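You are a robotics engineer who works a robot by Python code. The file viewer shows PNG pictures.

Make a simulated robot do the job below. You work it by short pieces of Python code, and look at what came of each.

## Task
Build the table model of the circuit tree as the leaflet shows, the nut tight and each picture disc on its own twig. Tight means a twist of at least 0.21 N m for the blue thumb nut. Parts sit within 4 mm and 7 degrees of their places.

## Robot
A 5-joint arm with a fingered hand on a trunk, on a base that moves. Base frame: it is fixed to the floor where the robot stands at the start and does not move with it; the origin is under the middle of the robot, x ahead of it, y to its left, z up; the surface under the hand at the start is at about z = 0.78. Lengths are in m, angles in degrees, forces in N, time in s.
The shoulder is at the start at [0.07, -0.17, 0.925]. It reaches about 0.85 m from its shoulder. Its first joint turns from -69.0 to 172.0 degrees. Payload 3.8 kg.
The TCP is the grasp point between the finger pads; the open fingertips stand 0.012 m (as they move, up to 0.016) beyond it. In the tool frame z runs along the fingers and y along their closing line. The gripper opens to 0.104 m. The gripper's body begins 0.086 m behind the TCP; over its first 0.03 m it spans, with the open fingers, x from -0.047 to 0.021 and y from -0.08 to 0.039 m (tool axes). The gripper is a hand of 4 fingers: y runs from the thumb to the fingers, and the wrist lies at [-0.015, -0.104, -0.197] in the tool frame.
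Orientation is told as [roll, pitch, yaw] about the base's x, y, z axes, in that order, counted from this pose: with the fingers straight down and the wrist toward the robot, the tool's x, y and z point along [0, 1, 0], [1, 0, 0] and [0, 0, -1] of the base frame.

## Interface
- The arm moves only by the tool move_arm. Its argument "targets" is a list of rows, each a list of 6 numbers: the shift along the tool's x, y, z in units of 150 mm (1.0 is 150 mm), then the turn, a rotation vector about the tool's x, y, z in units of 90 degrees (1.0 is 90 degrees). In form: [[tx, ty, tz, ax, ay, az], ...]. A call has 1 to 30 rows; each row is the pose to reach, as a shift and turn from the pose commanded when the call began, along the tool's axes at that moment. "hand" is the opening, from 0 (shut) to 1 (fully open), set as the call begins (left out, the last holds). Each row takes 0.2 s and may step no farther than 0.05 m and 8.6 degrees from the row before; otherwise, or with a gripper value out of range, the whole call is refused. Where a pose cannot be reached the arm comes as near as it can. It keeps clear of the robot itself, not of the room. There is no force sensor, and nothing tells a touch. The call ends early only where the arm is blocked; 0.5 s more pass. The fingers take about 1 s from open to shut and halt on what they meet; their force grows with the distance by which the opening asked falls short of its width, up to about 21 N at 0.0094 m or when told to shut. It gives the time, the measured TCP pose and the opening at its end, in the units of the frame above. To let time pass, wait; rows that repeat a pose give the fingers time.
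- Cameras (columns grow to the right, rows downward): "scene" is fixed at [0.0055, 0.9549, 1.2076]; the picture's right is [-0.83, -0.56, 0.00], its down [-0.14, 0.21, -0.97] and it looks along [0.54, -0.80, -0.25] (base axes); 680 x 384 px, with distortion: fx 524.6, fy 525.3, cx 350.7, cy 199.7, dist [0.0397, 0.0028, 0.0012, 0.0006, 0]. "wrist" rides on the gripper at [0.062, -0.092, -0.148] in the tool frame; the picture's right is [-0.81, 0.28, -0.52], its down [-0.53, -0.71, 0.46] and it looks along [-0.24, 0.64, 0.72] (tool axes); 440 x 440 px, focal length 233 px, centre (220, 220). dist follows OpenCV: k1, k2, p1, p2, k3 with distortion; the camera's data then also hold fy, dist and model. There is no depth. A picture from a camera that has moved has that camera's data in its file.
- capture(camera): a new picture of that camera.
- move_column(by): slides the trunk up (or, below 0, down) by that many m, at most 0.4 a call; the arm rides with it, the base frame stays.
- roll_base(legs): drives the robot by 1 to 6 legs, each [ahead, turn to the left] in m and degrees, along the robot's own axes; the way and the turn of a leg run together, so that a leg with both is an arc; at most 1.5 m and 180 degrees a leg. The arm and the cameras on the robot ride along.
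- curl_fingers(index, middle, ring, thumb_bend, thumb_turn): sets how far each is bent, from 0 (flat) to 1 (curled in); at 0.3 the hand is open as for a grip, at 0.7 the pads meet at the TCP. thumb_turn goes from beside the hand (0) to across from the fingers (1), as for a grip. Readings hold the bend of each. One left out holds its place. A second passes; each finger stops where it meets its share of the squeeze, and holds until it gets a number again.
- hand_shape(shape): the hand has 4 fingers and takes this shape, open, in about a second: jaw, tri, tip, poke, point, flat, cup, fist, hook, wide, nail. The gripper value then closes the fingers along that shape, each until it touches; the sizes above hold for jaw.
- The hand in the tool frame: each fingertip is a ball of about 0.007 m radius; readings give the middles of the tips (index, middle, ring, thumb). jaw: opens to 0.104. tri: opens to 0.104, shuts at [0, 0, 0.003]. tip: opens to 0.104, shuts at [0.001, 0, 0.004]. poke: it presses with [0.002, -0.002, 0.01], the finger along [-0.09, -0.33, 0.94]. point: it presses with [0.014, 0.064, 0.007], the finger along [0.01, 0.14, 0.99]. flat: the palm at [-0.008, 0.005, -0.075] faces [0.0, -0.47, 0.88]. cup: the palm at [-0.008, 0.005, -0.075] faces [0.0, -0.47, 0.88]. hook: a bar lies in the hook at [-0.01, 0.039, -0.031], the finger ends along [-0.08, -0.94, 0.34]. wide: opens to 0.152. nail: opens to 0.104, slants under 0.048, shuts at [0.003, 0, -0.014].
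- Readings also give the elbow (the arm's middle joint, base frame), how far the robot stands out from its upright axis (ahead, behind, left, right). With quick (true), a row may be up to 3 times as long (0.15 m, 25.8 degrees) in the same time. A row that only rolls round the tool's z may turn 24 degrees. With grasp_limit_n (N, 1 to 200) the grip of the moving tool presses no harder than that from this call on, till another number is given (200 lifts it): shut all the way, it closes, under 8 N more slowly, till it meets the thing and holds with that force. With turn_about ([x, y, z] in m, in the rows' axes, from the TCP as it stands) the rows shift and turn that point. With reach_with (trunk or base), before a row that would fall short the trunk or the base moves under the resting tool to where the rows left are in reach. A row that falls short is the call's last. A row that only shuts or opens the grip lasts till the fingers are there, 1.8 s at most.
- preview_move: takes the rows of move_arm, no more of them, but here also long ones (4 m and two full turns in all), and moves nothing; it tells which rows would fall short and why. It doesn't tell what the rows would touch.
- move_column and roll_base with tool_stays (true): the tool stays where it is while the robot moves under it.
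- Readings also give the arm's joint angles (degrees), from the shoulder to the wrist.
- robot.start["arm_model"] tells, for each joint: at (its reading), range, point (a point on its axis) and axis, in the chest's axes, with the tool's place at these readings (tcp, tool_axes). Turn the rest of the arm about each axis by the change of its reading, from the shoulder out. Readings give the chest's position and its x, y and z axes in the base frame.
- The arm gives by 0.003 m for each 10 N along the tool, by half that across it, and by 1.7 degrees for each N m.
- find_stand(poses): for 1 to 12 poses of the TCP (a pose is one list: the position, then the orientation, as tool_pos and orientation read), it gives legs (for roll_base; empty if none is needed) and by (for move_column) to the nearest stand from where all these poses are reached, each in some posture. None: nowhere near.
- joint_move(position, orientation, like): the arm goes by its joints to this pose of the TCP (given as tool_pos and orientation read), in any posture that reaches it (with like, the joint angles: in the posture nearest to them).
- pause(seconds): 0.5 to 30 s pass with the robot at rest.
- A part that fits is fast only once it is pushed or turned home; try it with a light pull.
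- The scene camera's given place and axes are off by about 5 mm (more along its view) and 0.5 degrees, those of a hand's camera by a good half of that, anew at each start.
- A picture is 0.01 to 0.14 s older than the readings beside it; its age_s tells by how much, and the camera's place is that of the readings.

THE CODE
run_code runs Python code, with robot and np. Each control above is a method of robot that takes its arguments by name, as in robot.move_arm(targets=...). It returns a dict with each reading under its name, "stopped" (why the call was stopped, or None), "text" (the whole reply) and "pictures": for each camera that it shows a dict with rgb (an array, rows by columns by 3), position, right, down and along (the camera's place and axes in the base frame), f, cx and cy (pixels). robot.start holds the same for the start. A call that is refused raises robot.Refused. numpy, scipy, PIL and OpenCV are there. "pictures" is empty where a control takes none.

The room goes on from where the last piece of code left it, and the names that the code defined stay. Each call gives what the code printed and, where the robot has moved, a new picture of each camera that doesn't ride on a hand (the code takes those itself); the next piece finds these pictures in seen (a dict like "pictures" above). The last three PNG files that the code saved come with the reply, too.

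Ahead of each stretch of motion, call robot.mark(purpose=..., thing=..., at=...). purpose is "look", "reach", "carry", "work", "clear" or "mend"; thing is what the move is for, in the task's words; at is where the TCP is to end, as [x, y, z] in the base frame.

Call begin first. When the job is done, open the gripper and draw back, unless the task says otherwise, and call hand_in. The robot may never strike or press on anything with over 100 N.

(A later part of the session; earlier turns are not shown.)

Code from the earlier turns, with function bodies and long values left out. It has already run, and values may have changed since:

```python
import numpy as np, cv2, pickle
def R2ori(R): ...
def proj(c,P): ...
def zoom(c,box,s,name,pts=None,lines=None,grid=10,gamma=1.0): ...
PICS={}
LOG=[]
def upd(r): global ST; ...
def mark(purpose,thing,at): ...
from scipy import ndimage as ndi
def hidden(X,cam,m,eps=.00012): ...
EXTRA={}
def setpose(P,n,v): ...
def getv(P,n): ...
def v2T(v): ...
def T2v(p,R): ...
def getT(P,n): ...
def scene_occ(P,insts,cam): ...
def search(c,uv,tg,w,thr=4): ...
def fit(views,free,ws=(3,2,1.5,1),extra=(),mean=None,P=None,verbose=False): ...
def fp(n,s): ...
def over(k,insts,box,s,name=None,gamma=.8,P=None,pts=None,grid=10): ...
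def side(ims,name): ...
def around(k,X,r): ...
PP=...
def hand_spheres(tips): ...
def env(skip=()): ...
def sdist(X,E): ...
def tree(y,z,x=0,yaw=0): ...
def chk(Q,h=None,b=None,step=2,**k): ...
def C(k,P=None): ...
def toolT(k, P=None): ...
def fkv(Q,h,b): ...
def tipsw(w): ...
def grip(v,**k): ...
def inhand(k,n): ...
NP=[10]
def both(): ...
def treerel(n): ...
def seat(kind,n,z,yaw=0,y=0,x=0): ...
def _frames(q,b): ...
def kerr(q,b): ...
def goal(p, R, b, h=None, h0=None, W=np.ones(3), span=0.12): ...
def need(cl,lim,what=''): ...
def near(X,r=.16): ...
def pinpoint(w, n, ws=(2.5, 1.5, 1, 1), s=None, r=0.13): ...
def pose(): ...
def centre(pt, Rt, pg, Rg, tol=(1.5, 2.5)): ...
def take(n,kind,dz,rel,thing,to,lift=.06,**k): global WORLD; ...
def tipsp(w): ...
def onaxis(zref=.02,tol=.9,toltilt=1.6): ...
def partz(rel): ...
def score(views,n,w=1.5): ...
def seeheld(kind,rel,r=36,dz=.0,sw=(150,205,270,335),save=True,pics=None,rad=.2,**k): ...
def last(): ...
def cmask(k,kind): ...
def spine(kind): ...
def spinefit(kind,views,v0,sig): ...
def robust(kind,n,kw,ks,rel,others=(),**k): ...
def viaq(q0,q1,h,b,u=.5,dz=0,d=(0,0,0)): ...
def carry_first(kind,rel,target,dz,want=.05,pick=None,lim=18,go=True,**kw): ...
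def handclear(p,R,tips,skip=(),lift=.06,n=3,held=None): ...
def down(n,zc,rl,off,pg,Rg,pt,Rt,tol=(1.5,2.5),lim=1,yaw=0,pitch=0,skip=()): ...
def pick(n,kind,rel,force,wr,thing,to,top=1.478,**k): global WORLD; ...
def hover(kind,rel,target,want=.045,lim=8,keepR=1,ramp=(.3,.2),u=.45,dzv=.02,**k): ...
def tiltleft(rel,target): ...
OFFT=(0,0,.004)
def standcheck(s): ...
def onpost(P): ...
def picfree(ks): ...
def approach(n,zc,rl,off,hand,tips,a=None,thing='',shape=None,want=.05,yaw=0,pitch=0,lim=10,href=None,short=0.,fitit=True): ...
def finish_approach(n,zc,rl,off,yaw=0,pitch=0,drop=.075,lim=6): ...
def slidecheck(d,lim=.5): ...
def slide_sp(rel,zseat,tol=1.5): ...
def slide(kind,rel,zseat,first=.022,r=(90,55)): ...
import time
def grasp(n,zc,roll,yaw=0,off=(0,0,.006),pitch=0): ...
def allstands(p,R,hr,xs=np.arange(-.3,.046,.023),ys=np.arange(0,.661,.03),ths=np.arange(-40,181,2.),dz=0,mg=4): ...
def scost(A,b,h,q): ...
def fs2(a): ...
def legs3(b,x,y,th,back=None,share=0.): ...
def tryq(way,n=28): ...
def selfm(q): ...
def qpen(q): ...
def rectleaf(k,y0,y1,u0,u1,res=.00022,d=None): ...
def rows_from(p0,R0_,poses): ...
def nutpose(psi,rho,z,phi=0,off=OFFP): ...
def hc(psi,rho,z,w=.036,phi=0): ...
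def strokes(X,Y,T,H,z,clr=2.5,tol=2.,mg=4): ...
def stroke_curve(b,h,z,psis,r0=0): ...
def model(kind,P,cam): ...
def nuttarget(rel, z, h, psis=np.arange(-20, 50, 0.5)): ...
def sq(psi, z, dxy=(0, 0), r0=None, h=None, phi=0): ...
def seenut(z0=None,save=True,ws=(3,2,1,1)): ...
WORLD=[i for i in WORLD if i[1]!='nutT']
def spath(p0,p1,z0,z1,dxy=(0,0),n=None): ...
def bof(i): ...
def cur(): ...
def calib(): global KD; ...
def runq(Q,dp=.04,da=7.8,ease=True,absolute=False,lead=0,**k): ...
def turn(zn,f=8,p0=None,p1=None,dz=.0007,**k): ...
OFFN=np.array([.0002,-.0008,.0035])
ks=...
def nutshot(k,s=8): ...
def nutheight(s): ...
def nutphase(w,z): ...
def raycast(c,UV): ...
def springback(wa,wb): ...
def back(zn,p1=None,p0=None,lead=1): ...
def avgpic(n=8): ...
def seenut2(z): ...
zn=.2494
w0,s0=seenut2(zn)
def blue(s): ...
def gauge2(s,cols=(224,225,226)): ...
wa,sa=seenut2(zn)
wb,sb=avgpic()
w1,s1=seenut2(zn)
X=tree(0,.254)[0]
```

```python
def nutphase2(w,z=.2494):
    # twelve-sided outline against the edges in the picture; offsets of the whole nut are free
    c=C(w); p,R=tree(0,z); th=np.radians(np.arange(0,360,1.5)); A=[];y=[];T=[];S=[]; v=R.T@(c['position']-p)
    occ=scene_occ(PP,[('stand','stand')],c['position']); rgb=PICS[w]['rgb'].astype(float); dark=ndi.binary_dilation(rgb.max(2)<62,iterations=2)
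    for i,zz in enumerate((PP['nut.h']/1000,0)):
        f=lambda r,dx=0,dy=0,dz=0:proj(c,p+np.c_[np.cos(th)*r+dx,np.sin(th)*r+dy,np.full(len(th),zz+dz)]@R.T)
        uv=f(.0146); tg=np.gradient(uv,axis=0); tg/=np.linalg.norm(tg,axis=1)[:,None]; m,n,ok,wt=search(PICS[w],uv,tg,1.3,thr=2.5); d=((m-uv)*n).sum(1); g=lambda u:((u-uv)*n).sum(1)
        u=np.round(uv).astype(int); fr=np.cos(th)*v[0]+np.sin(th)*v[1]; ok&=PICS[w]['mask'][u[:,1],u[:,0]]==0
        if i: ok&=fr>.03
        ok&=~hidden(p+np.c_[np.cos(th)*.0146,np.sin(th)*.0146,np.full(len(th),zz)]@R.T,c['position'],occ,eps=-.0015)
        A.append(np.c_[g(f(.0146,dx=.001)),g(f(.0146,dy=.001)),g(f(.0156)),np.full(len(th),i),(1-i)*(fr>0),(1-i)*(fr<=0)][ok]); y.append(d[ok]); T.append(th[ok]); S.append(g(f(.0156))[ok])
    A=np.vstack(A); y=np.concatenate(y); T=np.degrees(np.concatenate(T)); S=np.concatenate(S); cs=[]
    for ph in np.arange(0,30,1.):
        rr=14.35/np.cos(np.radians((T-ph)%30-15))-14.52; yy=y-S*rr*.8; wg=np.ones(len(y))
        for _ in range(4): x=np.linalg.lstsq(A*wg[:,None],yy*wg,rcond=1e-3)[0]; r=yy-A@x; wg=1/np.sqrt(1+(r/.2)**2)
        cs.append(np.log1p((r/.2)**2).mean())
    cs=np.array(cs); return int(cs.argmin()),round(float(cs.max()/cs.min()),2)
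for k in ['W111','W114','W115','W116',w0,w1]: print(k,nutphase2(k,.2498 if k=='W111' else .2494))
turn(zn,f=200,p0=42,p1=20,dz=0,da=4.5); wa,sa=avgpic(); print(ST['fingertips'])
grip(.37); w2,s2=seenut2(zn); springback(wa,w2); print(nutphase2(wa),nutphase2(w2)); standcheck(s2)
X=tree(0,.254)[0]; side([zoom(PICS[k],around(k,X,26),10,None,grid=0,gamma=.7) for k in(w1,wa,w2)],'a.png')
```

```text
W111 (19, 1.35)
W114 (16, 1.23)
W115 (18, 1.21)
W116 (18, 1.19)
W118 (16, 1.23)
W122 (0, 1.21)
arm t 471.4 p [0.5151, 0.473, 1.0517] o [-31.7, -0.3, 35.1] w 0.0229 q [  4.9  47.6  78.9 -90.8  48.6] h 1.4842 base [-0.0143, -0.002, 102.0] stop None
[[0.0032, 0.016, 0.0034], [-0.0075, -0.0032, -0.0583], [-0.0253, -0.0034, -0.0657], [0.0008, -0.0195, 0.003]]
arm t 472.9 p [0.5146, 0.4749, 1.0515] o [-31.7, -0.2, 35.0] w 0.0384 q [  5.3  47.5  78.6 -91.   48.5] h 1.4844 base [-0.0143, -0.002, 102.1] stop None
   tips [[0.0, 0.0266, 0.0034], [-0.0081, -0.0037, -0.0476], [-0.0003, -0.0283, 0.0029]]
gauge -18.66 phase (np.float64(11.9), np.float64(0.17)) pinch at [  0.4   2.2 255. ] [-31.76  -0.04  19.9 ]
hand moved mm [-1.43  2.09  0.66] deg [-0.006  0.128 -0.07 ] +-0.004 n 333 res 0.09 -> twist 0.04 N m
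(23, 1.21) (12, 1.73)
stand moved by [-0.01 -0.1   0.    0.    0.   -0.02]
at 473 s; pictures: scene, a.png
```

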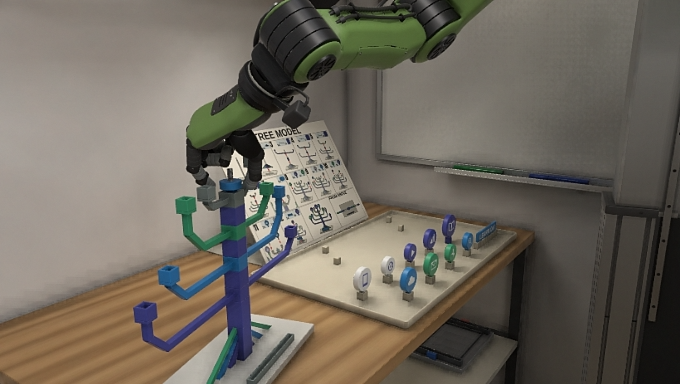

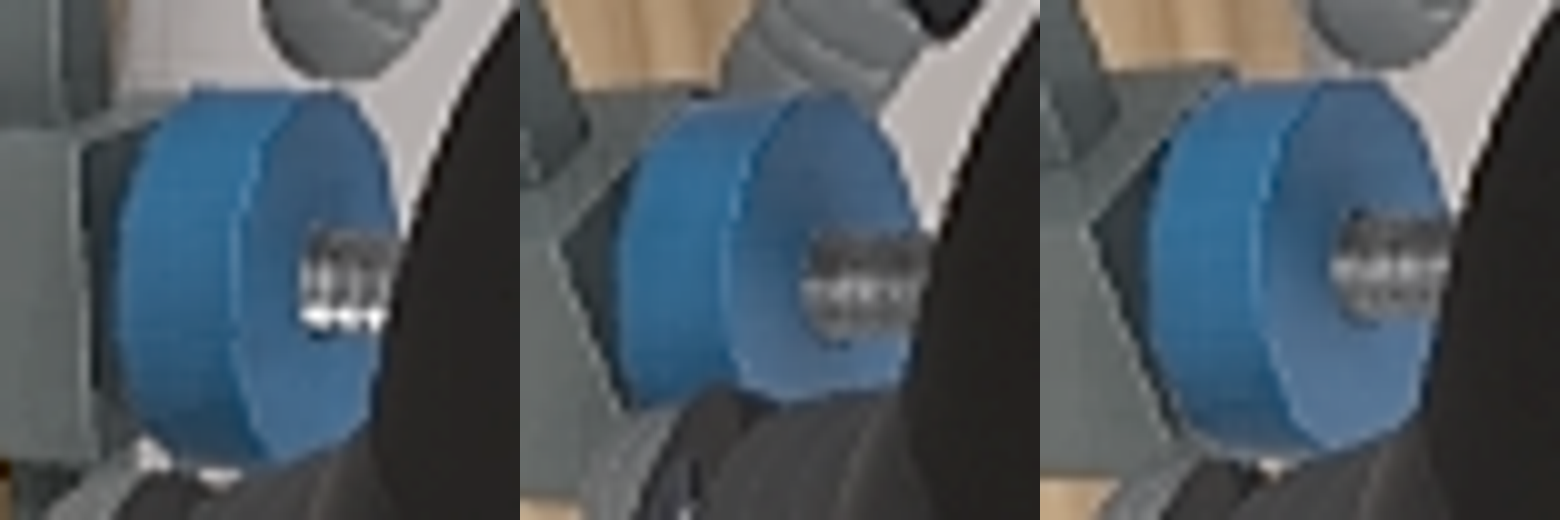

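```python
for k in['W110','W113','W121']: print(k,PICS[k]['st']['orientation'],PICS[k]['st']['width'],nutphase2(k))
turn(zn,f=200,p0=20,p1=-55,dz=0,da=6); wa,sa=avgpic(); print(ST['fingertips'])
grip(.37); w3,s3=seenut2(zn); springback(wa,w3); print(nutphase2(wa),nutphase2(w3)); standcheck(s3)
X=tree(0,.254)[0]; side([zoom(PICS[k],around(k,X,36),10,None,grid=0,gamma=.7) for k in(wa,w3)],'a.png')
```

```text
W110 [-15.0, 0.0, -45.2] 0.0391 (19, 1.37)
W113 [-15.4, 0.1, -44.9] 0.0384 (12, 1.23)
W121 [-20.1, -0.2, -25.0] 0.0391 (24, 1.05)
arm t 476.9 p [0.5167, 0.4752, 1.0528] o [-16.3, 0.0, -39.8] w 0.0 q [  39.7   43.9   30.8 -104.5   97.6] h 1.4838 base [-0.0143, -0.002, 102.0] stop None
[[0.0022, 0.0055, 0.0031], [-0.009, -0.0045, -0.0471], [-0.0251, -0.0073, -0.0563], [0.0054, -0.0057, 0.0022]]
arm t 478.5 p [0.5142, 0.4707, 1.0503] o [-16.9, -0.1, -39.9] w 0.0418 q [  39.4   43.8   30.6 -104.6   97.5] h 1.484 base [-0.0143, -0.002, 102.0] stop None
   tips [[0.0007, 0.0269, 0.0031], [-0.009, -0.0045, -0.0471], [-0.0004, -0.0284, 0.0033]]
gauge -17.44 phase (np.float64(8.7), np.float64(0.23)) pinch at [ -1.2  -1.9 255.3] [-16.81  -0.16 -55.03]
hand moved mm [-2.21 -4.85 -1.04] deg [-0.336  0.176  0.058] +-0.010 n 211 res 0.54 -> twist -0.03 N m
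(16, 1.28) (9, 1.06)
stand moved by [-0.19 -1.    0.    0.    0.    0.27]
at 479 s; pictures: scene, a.png
```

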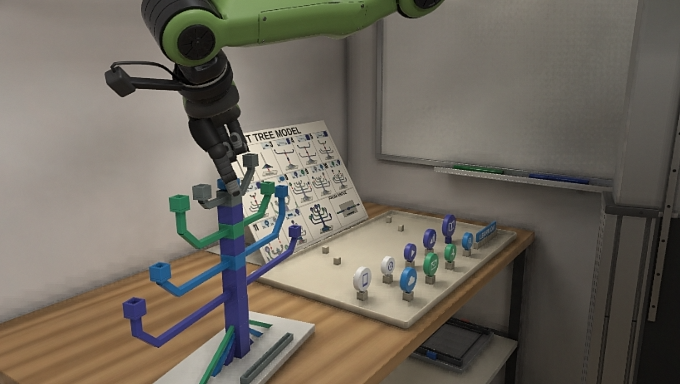

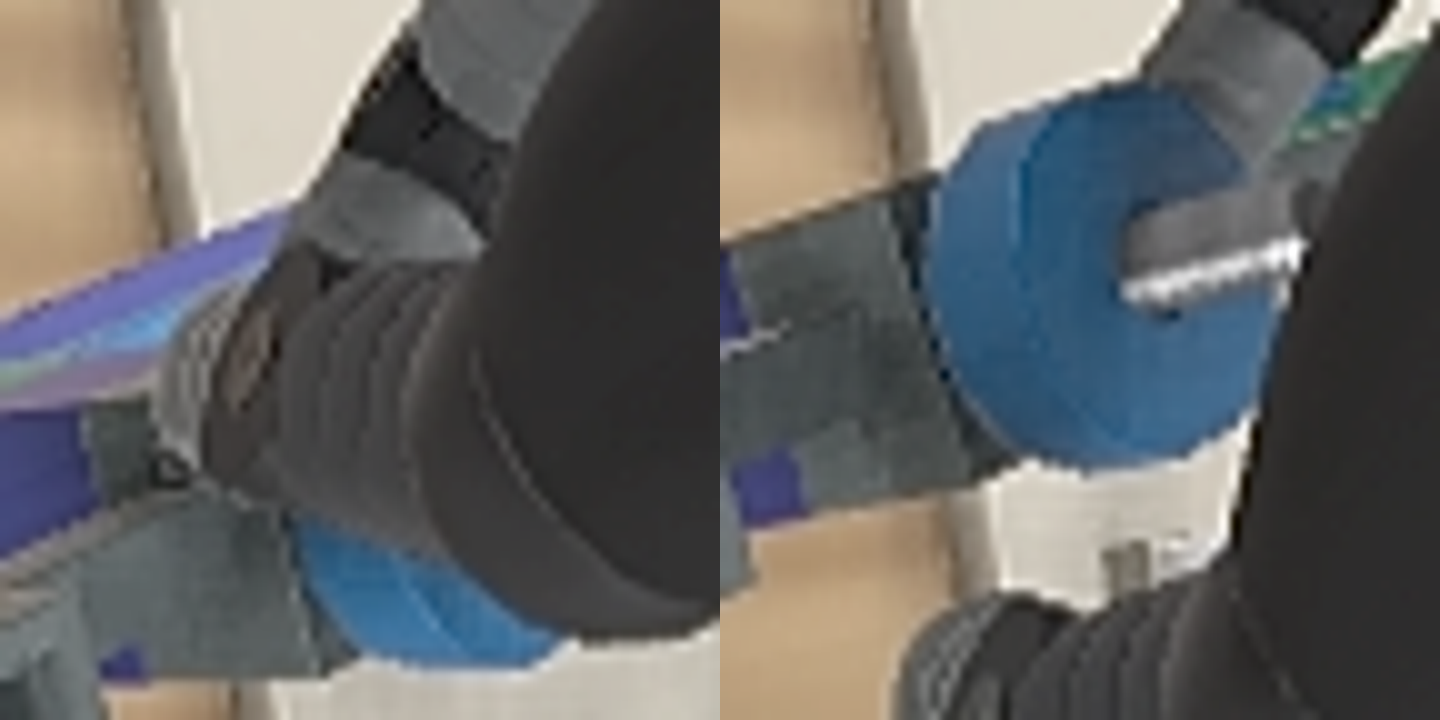

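```python
side([zoom(PICS[k],(110,140,330,384),3,None,grid=0) for k in(s2,sa,s3)],'a.png')
side([zoom(PICS[k],(0,0,440,440),2,None,grid=0) for k in(wa,w3)],'b.png')
```

```text
at 479 s; pictures: a.png, b.png
```

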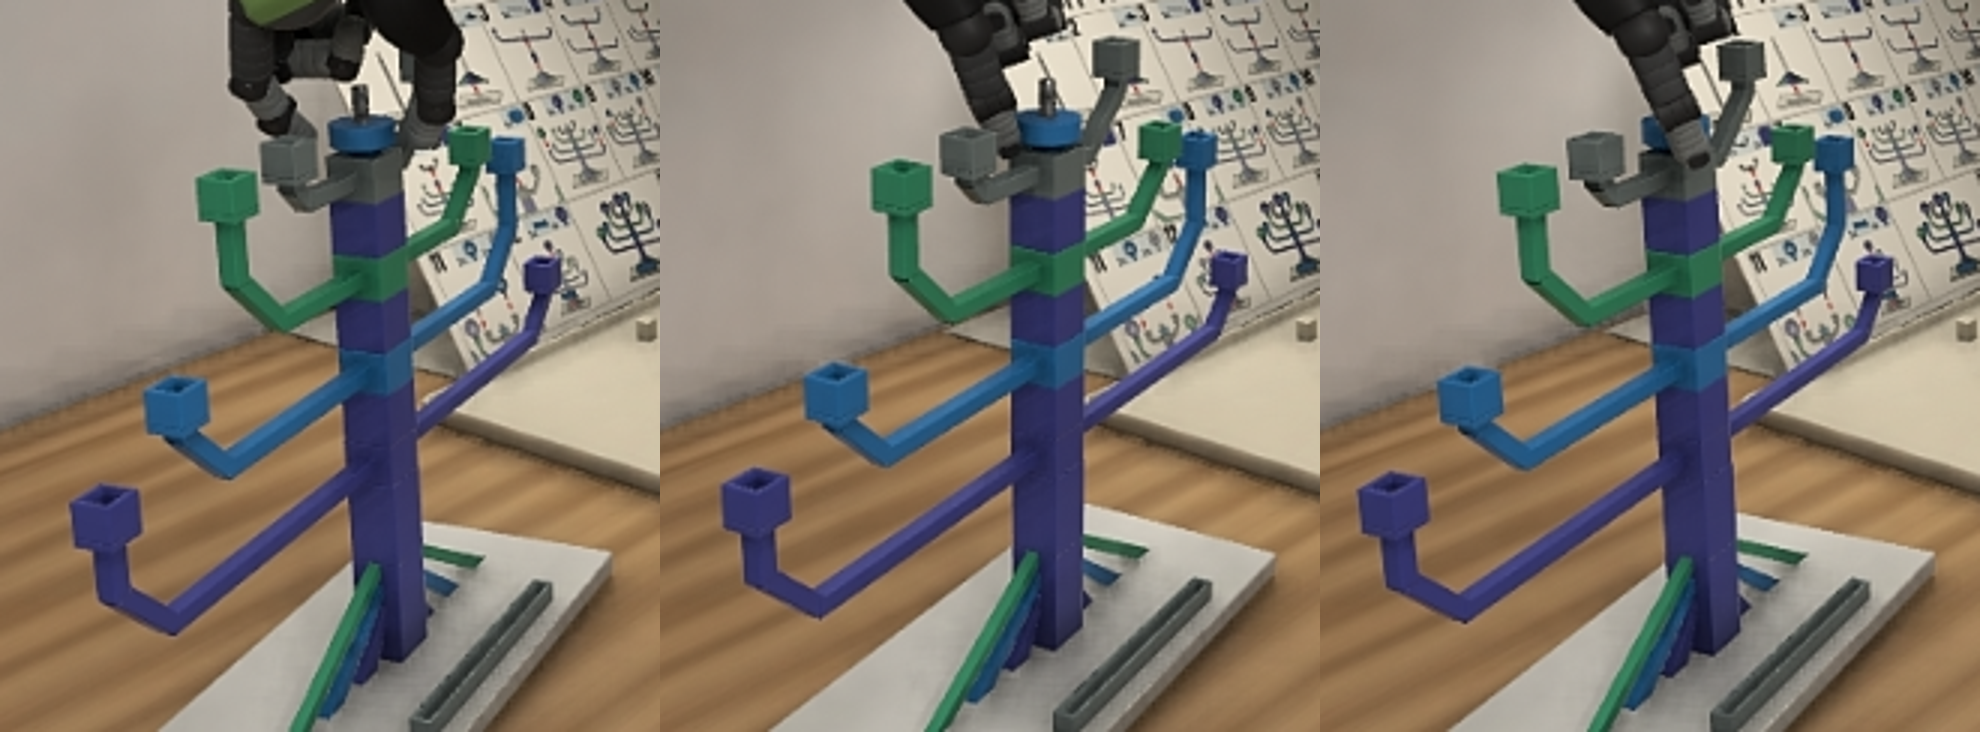

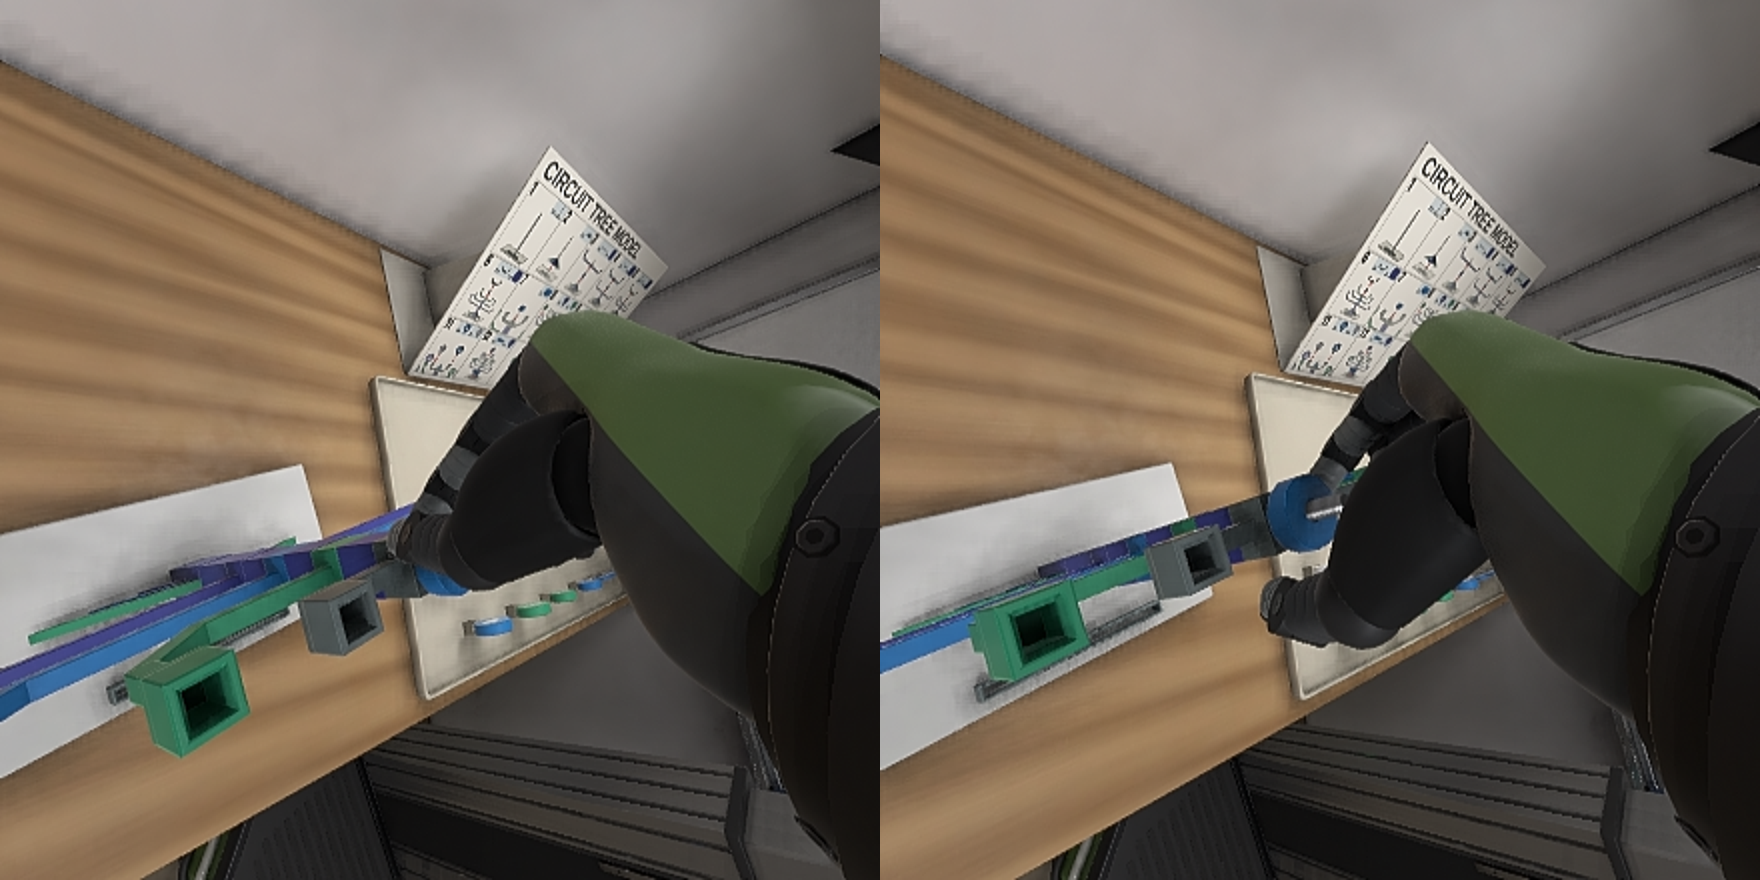

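```python
TREE={}
for kind,n in WORLD:
    if n.endswith('T') and n!='nutT': v=treerel(n); TREE[n]=(kind,np.array([0,0,v[2],0,0,180. if kind=='gray' else 0.]))
TREE['nutT']=('nut',np.array([0,0,249.4,0,0,0.])); print(TREE)
STAND0=getv(PP,'stand').copy()
def _whole(m,P,cam):
    for kind,v in [('stand',np.zeros(6))]+list(TREE.values()):
        p,R=v2T(v); o=model(kind,P,R.T@(cam-p))
        m.segs+=list(np.array(o.segs)@R.T+p); m.boxes+=[(p+R@c,R@r,h) for c,r,h in o.boxes]; m.cyls+=[(p+R@c,R@r,a,b) for c,r,a,b in o.cyls]
    return m
EXTRA['whole']=_whole
def settree(v):
    global WORLD
    setpose(PP,'stand',v); p,R=v2T(v)
    for n,(kind,u) in TREE.items():
        a,A=v2T(u); setpose(PP,n,T2v(p+R@a,R@A))
        if (kind,n) not in WORLD: WORLD.append((kind,n))
def treefit(ks,v0=None,sig=(5,5,1,1.5,1.5,3),ws=(4,3,2,1,1),apply=False):
    setpose(PP,'tr',getv(PP,'stand') if v0 is None else v0); views={k:[('whole','tr')] for k in ks}; pf=picfree([k for k in ks if k[0]=='W'])
    fit(views,{**fp('tr',sig),**pf},ws=ws,mean={k:0 for k in pf}); v=getv(PP,'tr'); sc=score(views,'tr'); print('tree',v.round(2),'moved from start',(v-STAND0).round(2),'score %.2f'%sc)
    if apply: settree(v)
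    return v,sc
for k in(w3,): setpose(PP,'pic_'+k,np.zeros(6))
t0=time.time(); treefit([s2],ws=(1.5,1))
res=[treefit([s3],STAND0+[0,d,0,0,0,r]) for r,d in((-5,0),(-7,0),(-6,5))]; print(time.time()-t0)
v=max(res,key=lambda t:t[1])[0]; v,_=treefit([s3,w3],v)
side([over(s3,[('whole','tr')],(110,140,330,384),4),over(w3,[('whole','tr')],(0,190,260,400),4)],'a.png')
```

```text
{'rootT': ('root', array([0.  , 0.  , 0.67, 0.  , 0.  , 0.  ])), 'sTT': ('spT', array([ 0.  ,  0.  , 50.45,  0.  ,  0.  ,  0.  ])), 'purpleT': ('purple', array([ 0.  ,  0.  , 90.47,  0.  ,  0.  ,  0.  ])), 'sAT': ('spS', array([  0.  ,   0.  , 111.35,   0.  ,   0.  ,   0.  ])), 'blueT': ('blue', array([  0.  ,   0.  , 135.62,   0.  ,   0.  ,   0.  ])), 'sCT': ('spS', array([  0. ,   0. , 155.6,   0. ,   0. ,   0. ])), 'greenT': ('green', array([  0. ,   0. , 180.5,   0. ,   0. ,   0. ])), 'sBT': ('spS', array([  0. ,   0. , 200.4,   0. ,   0. ,   0. ])), 'grayT': ('gray', array([  0. ,   0. , 225.3,   0. ,   0. , 180. ])), 'nutT': ('nut', array([  0. ,   0. , 249.4,   0. ,   0. ,   0. ]))}
tree [514.06 473.34 794.19  -0.02  -0.04  15.2 ] moved from start [-0.48  0.74  0.43 -0.02 -0.04  0.11] score 0.61
tree [516.51 470.06 794.44  -0.02   0.93  10.84] moved from start [ 1.97 -2.53  0.68 -0.02  0.93 -4.25] score 0.46
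tree [518.13 470.68 794.49   0.01  -0.45   8.71] moved from start [ 3.59 -1.91  0.73  0.01 -0.45 -6.39] score 0.31
tree [515.13 475.67 796.55  -0.22  -0.07  10.22] moved from start [ 0.59  3.08  2.78 -0.22 -0.07 -4.88] score 0.40
23.546732664108276
tree [521.17 470.42 794.04  -0.05  -0.04  11.39] moved from start [ 6.63 -2.18  0.28 -0.05 -0.04 -3.7 ] score 0.62
at 479 s; pictures: a.png
```

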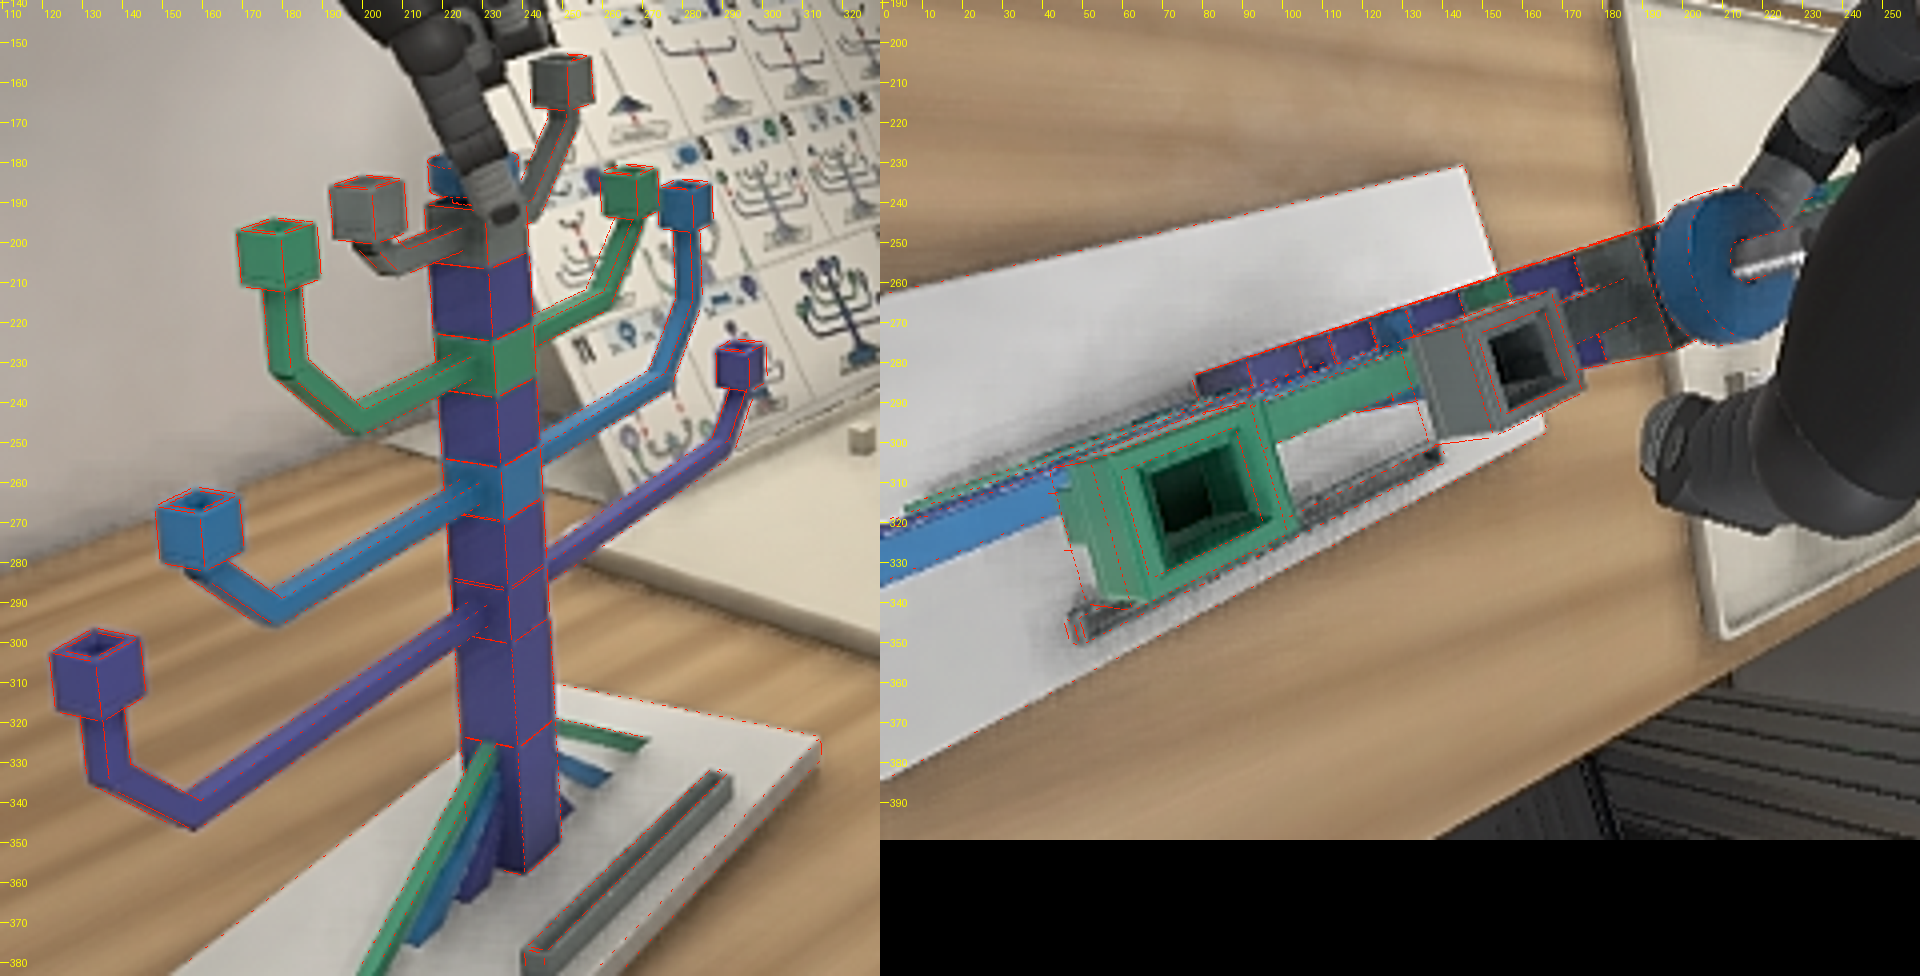

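```python
v=getv(PP,'tr'); v[2]=793.85; v[3:5]=0; v[:2]+=[.2,-.3]; v[5]-=.05; settree(v); print(v, nutphase2(w3),nutphase(w3,.2494))
E_=[e for e in env() if e[0] in('grayT','greenT','blueT','stand')]
def hct(psi,rho,z,w=.038):
    HS,L=hand_spheres(tipsw(w)); p,R=nutpose(psi,rho,z,0,OFFT); return ((sdist(p+HS[:,:3]@R.T,E_)-HS[:,3:]).min()*1000)
q,h,b=cur()
for th in(102,94,88,82):
    for hh in(1.484,1.45,1.41):
        r=stroke_curve((b[0],b[1],th),hh,.2545,np.arange(30,-61,-15),-20)
        print(th,hh,' | '.join('%d: %d m%d c%d'%(x[0],x[1],x[3],hct(x[0],x[1],.2545)) if abs(x[2])<1.5 else '%d: -'%x[0] for x in r))
pt,Rt=toolT(w3); print(handclear(pt,Rt,ST['fingertips'],n=3))
```

```text
[521.3713 470.1168 793.85     0.       0.      11.344 ] (17, 1.62) (np.float64(18.0), np.float64(0.18))
102 1.484 30: -35 m26 c4 | 15: -31 m20 c5 | 0: -28 m15 c8 | -15: -25 m12 c9 | -30: -22 m10 c9 | -45: -19 m10 c7 | -60: -14 m6 c4
102 1.45 30: -38 m20 c4 | 15: -34 m14 c5 | 0: -30 m9 c8 | -15: -27 m6 c9 | -30: -24 m4 c9 | -45: -21 m4 c7 | -60: -17 m5 c5
102 1.41 30: -41 m14 c3 | 15: -36 m8 c5 | 0: -32 m3 c7 | -15: -28 m0 c9 | -30: -25 m-1 c9 | -45: -22 m-2 c7 | -60: -19 m-2 c5
94 1.484 30: -24 m31 c5 | 15: -19 m25 c6 | 0: -14 m20 c9 | -15: -9 m16 c9 | -30: -3 m12 c3 | -45: 9 m11 c-1 | -60: -
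94 1.45 30: -27 m24 c5 | 15: -21 m19 c6 | 0: -16 m14 c8 | -15: -11 m10 c9 | -30: -6 m6 c5 | -45: 0 m3 c1 | -60: 5 m0 c-4
94 1.41 30: -29 m18 c4 | 15: -23 m12 c6 | 0: -18 m8 c8 | -15: -13 m4 c9 | -30: -8 m0 c6 | -45: -3 m-2 c3 | -60: 7 m-5 c-5
88 1.484 30: -17 m34 c6 | 15: -10 m30 c7 | 0: -3 m26 c9 | -15: 9 m26 c0 | -30: - | -45: - | -60: -
88 1.45 30: -19 m28 c5 | 15: -12 m24 c6 | 0: -5 m20 c9 | -15: 4 m18 c3 | -30: - | -45: - | -60: -
88 1.41 30: -21 m21 c5 | 15: -14 m17 c6 | 0: -7 m13 c9 | -15: 1 m10 c4 | -30: 20 m14 c-8 | -45: - | -60: -
82 1.484 30: -11 m38 c6 | 15: -3 m35 c7 | 0: 9 m35 c6 | -15: - | -30: - | -45: - | -60: -
82 1.45 30: -13 m31 c6 | 15: -4 m29 c7 | 0: 6 m28 c8 | -15: - | -30: - | -45: - | -60: -
82 1.41 30: -14 m25 c6 | 15: -6 m21 c7 | 0: 3 m19 c9 | -15: 19 m23 c-5 | -30: - | -45: - | -60: -
[('index-nutT', 0.7), ('index-grayT', 4.4), ('ring-grayT', 9.6)]
at 479 s; pictures: none, as the robot has not moved
```

```python
T3=np.array([np.r_[l['width'],np.array(l['fingertips'])[[0,1,3]].ravel()] for l in LOG if l.get('shape')=='tri'])*1000
for lo,hi in((-1,10),(10,19),(19,26),(26,34),(34,45),(45,70),(70,120)):
    k=(T3[:,0]>=lo)&(T3[:,0]<hi)
    if k.any(): print(lo,hi,k.sum(),T3[k].mean(0).round(1))
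```

```text
-1 10 2 [ 0.   6.   3.5  4.2 -9.3  0.5  2.8  0.  -2.9  1.5]
10 19 30 [ 17.2   8.7  15.3   4.4  -9.   15.8   4.1   0.5 -17.9   3. ]
19 26 2 [ 19.3   8.9  17.4   4.2  -9.6  16.4   3.8  -0.2 -17.5   3.2]
26 34 2 [ 33.6   8.8  23.5   3.6  -8.8  22.7   4.2   0.1 -25.1   2.6]
34 45 26 [ 41.3   9.   27.9   3.8  -9.2  27.8   4.1  -0.1 -29.    2.9]
70 120 6 [ 98.6   8.4  58.2   3.2  -8.3  55.4   4.1   0.2 -59.3   1.8]
at 479 s; pictures: none, as the robot has not moved
```

```python
calib(); zn=.2494; pt,Rt=toolT(w3); p,R=getT(PP,'stand'); c0=R.T@(pt+Rt@OFFN-p); ps0=R2ori(R.T@Rt)[2]; print(c0,ps0)
mark('mend','blue thumb nut',nutpose(-25,-23,.285)[0])
Q=[sq(ps0+(-22-ps0)*t*t,c0[2]+(.285-c0[2])*t,dxy=c0[:2]*max(0,1-2.5*t))[0] for t in np.linspace(0,1,11)[1:]]
print(chk(Q,step=1,n=6)); need(chk(Q[2:],step=1),1.5); runq(Q,absolute=True,dp=.012)
pt,Rt=pose(); need(handclear(pt,Rt,tipsw(.104),lift=0.001),8)
upd(robot.hand_shape(shape='tri')); OFFN=np.array([0,.0002,.0037])
Q=spath(-22,-22,.285,.2543,n=8)[1:]; need(chk(Q,step=1,tips=tipsw(.040)),2); print(chk(Q,step=1,tips=tipsw(.104)))
mark('work','blue thumb nut',nutpose(-22,-23,.2543)[0]); runq(Q,absolute=True,dp=.012,hand=.39)
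w4,s4=seenut2(zn); print(nutphase2(w4),ST['fingertips'])
X=tree(0,.254)[0]; side([over(w4,near(X),around(w4,X,40),9),over(s4,near(X),around(s4,X,30),12)],'a.png')
```

```text
[-0.0078  0.0012  0.2529] -50.997975811086704
[('index-nutT', 0.1, '0/10'), ('index-grayT', 6.3, '0/10'), ('thumb-nutT', 9.3, '3/10'), ('index-stand', 11.1, '0/10'), ('middle-stand', 13.1, '0/10'), ('ring-grayT', 13.7, '0/10')]
 [('index-nutT', 4.0, '0/8'), ('thumb-nutT', 9.3, '1/8'), ('index-grayT', 13.1, '0/8'), ('index-stand', 14.1, '0/8')]
arm t 480.9 p [0.5211, 0.4728, 1.0832] o [-24.5, 0.1, -10.5] w 0.0418 q [  26.9   46.3   54.5 -108.3   72.7] h 1.484 base [-0.0143, -0.002, 102.0] stop None
 []
 [('middle-nutT', 6.0, '6/7'), ('thumb-nutT', 7.5, '6/7'), ('index-nutT', 7.7, '5/7'), ('middle-grayT', 10.6, '6/7')]
[('ring-stand', 18.0, '6/7'), ('ring-grayT', 20.6, '6/7'), ('ring-nutT', 26.4, '6/7')]
arm t 483.1 p [0.52, 0.4723, 1.0512] o [-22.7, 0.2, -10.6] w 0.0427 q [  25.8   44.6   51.2 -103.    75.4] h 1.484 base [-0.0143, -0.002, 102.0] stop None
gauge -17.56 phase (np.float64(18.1), np.float64(0.36)) pinch at [ -2.    0.5 253.4] [-22.66  -0.04 -22.05]
(18, 1.19) [[0.0092, 0.0276, 0.0043], [-0.0084, 0.0265, 0.0043], [-0.025, -0.0069, -0.0545], [0.0003, -0.0292, 0.0033]]
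at 483 s; pictures: scene, a.png
```

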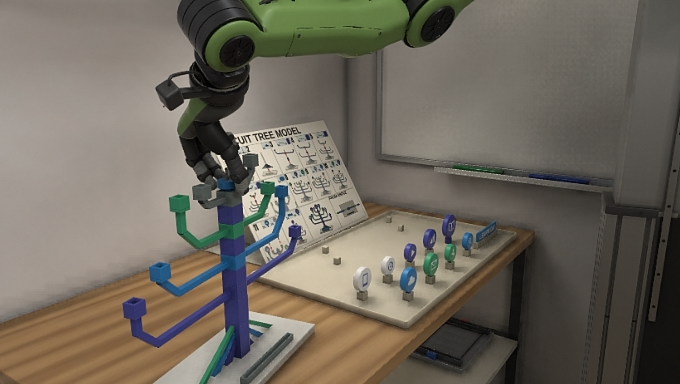

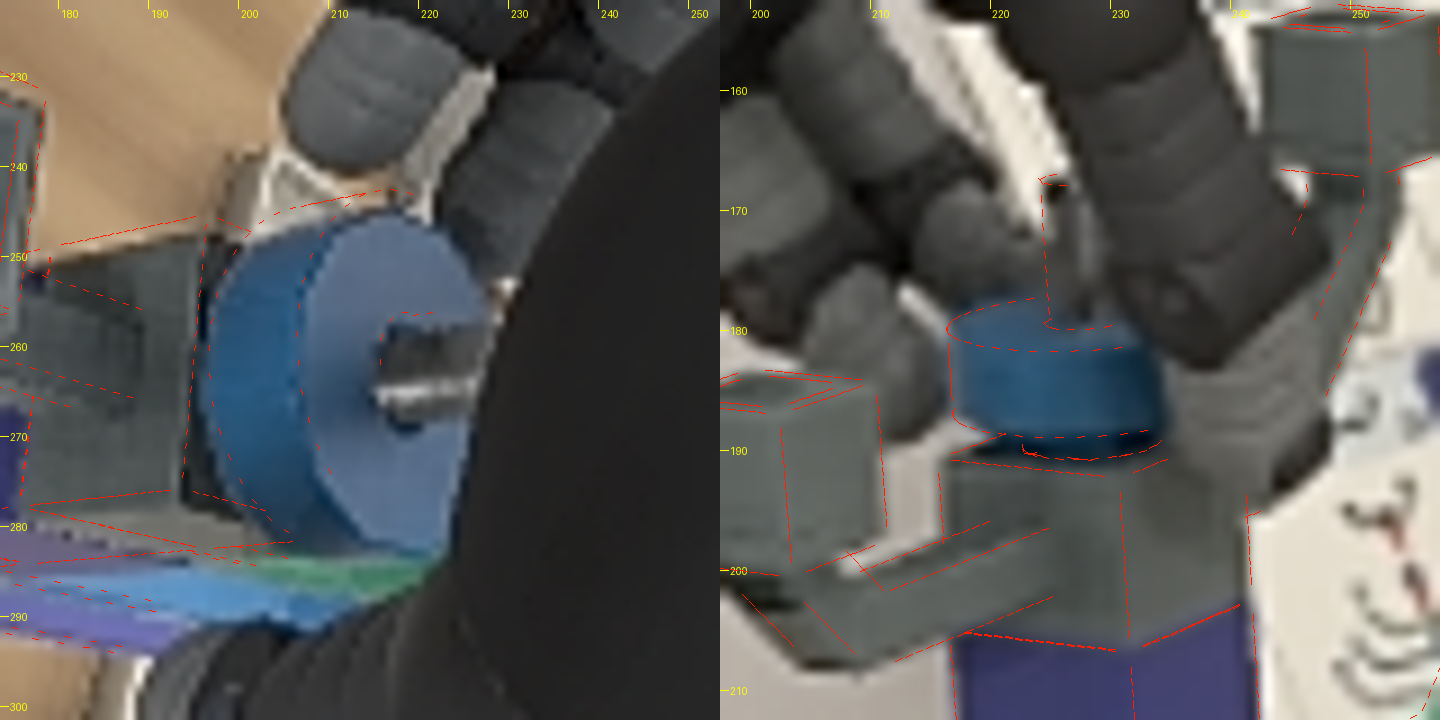

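```python
setpose(PP,'pic_'+w4,np.zeros(6)); v,_=treefit([s4,w4],sig=(1,1,.2,.1,.1,.4),ws=(4,3,2,1,1)); print(getv(PP,'pic_'+w4).round(2))
def pinchat(w):
    pt,Rt=toolT(w); p,R=getT(PP,'stand'); c=R.T@(pt+Rt@OFFN-p); o=R2ori(R.T@Rt); X=(pt+np.array(PICS[w]['st']['fingertips'])@Rt.T-p)@R
    print('pinch at',(c*1000).round(1),o.round(2),'tips r',(np.hypot(X[:,0],X[:,1])*1000).round(1)[[0,1,3]],'z',(X[:,2]*1000).round(1)[[0,1,3]]); return c,o
def seenut2(z=.2494,ws=(3,2,1,1)):
    w,s=avgpic(); vv=[i for i in near(pose()[0],.2)]; pf=picfree([w]); fit({w:vv},pf,ws=ws,mean={k:0 for k in pf}); pinchat(w); print('phase',nutphase(w,z),nutphase2(w,z)); return w,s
vv=near(tree(0,0)[0],.2); pf=picfree([w4]); fit({w4:vv},pf,ws=(3,2,1,1),mean={k:0 for k in pf}); print(getv(PP,'pic_'+w4).round(2)); c,o=pinchat(w4); print(nutphase(w4,zn),nutphase2(w4))
X=tree(0,.254)[0]; side([over(w4,near(X),around(w4,X,40),9),over(s4,near(X),around(s4,X,30),12)],'a.png')
```

```text
tree [521.28 470.37 793.95  -0.02  -0.03  11.42] moved from start [ 6.74 -2.23  0.19 -0.02 -0.03 -3.68] score 0.60
[-0.37 -1.09 -0.39  0.14 -0.   -0.13]
[-0.12 -1.29 -0.02  0.09 -0.02 -0.1 ]
pinch at [ -0.5   0.5 253.5] [-22.73   0.21 -21.87] tips r [28.1 26.8 30.1] z [249.3 256.1 253.9]
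(np.float64(13.1), np.float64(0.1)) (18, 1.18)
at 483 s; pictures: a.png
```

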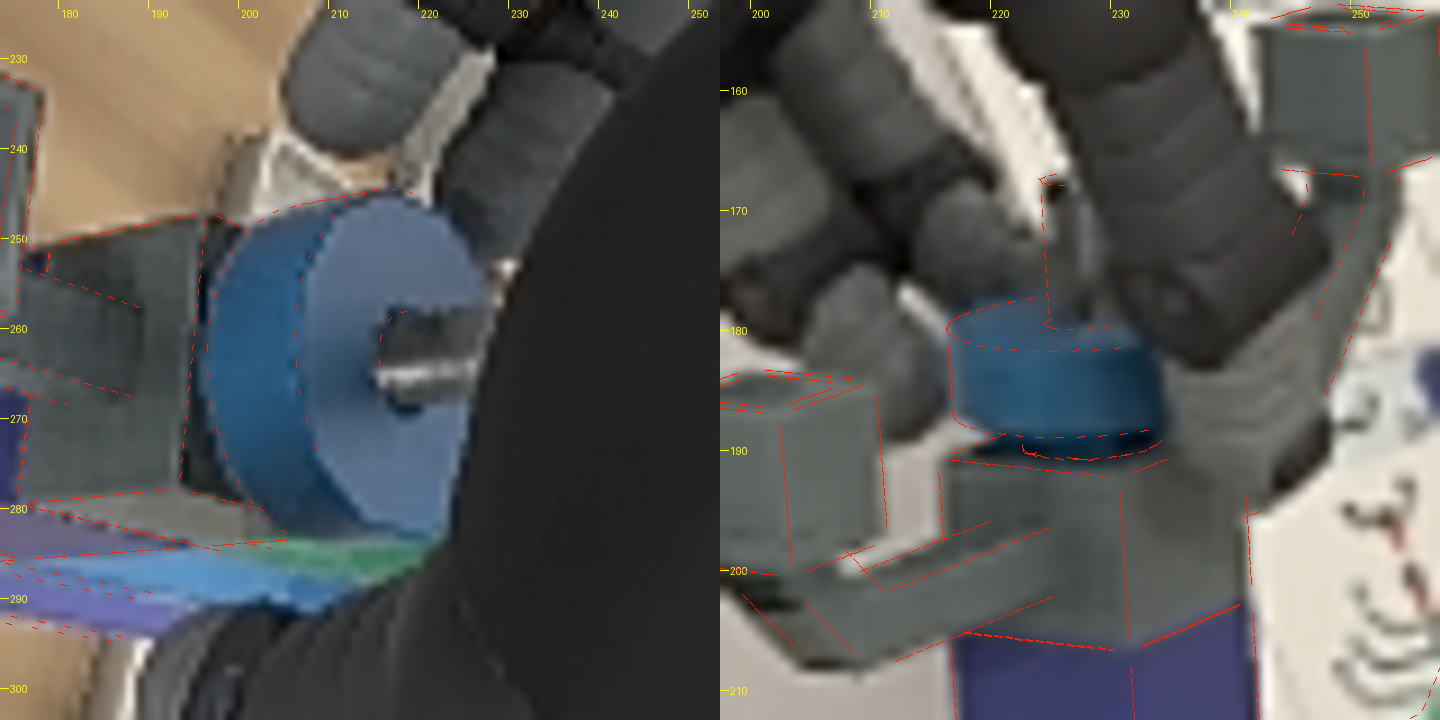

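```python
def relq(Q,q0):
    d=cur()[0]-q0; return [x+d for x in Q]
q0=sq(-22,.2535)[0]; runq(relq(spath(-22,-22,.2535,.2554,n=3)[1:],q0),dp=.012,ease=False)
grip(0,grasp_limit_n=200); w5,s5=seenut2()
side([zoom(PICS[w5],around(w5,X,40),9,None,grid=0,gamma=.7),zoom(PICS[s5],around(s5,X,30),12,None,grid=0,gamma=.7)],'a.png')
```

```text
arm t 483.8 p [0.5221, 0.472, 1.0539] o [-22.7, 0.1, -10.6] w 0.0396 q [  25.8   44.7   51.6 -103.4   75.3] h 1.484 base [-0.0143, -0.002, 102.0] stop None
arm t 485.3 p [0.5226, 0.4717, 1.0543] o [-22.7, 0.1, -10.6] w 0.0223 q [  25.8   44.8   51.6 -103.4   75.3] h 1.4839 base [-0.0143, -0.002, 102.0] stop None
   tips [[0.0083, 0.0177, 0.0041], [-0.0089, 0.0176, 0.0025], [0.0, -0.0187, 0.0033]]
pinch at [  0.4   0.1 256.4] [-22.77   0.04 -21.9 ] tips r [19.4 19.3 18.6] z [252.8 260.9 256.8]
phase (np.float64(20.6), np.float64(0.1)) (17, 1.18)
at 485 s; pictures: scene, a.png
```

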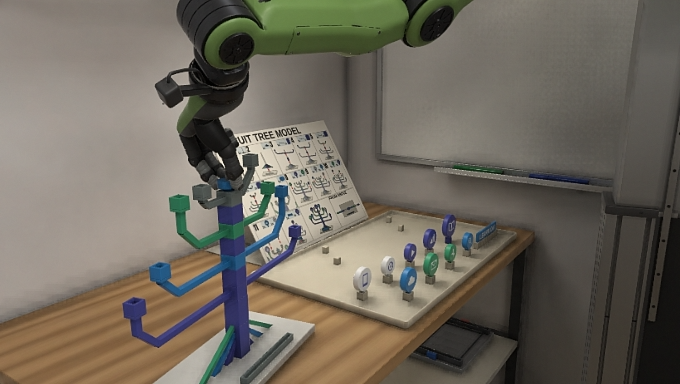

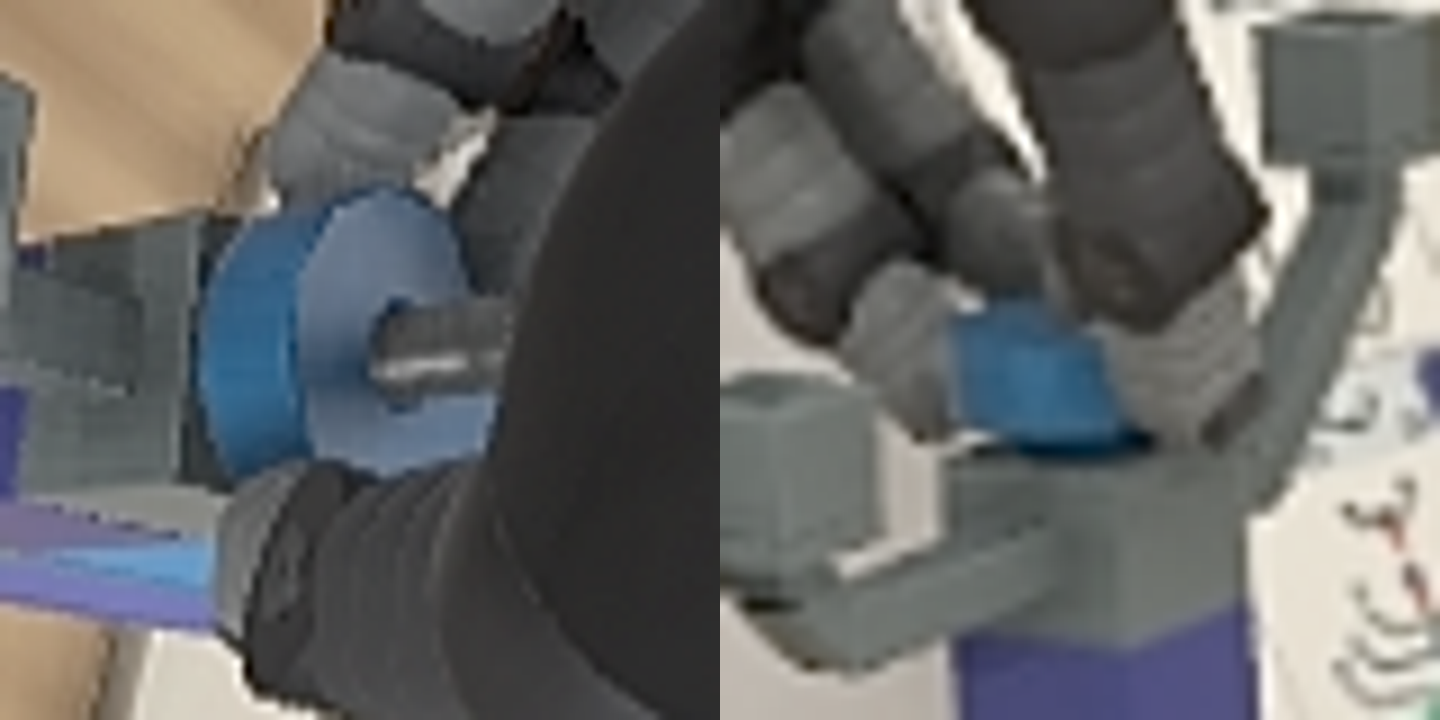

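```python
q0=sq(-22,.2564)[0]; mark('work','blue thumb nut',nutpose(-42,-20,.255)[0]); runq(relq(spath(-22,-42,.2564,.255)[1:],q0),da=4,ease=False)
w6,s6=avgpic(); print(ST['fingertips']); v6,_=treefit([s6,w6],sig=(3,3,.5,1,1,3),ws=(3,2,1,1))
side([zoom(PICS[w6],around(w6,X,40),9,None,grid=0,gamma=.7),over(s6,[('whole','tr')],(110,140,330,384),3)],'a.png')
```

```text
arm t 486.9 p [0.5239, 0.4734, 1.0526] o [-18.3, 0.0, -30.6] w 0.0192 q [  35.3   44.4   37.  -104.1   89.8] h 1.4841 base [-0.0143, -0.0019, 102.1] stop None
[[0.0097, 0.0145, 0.0032], [-0.0096, 0.0195, 0.0029], [-0.025, -0.0039, -0.0658], [-0.0012, -0.0177, 0.0023]]
tree [521.43 470.12 793.82  -0.02   0.    11.38] moved from start [ 6.89 -2.47  0.06 -0.02  0.   -3.72] score 0.65
at 487 s; pictures: scene, a.png
```

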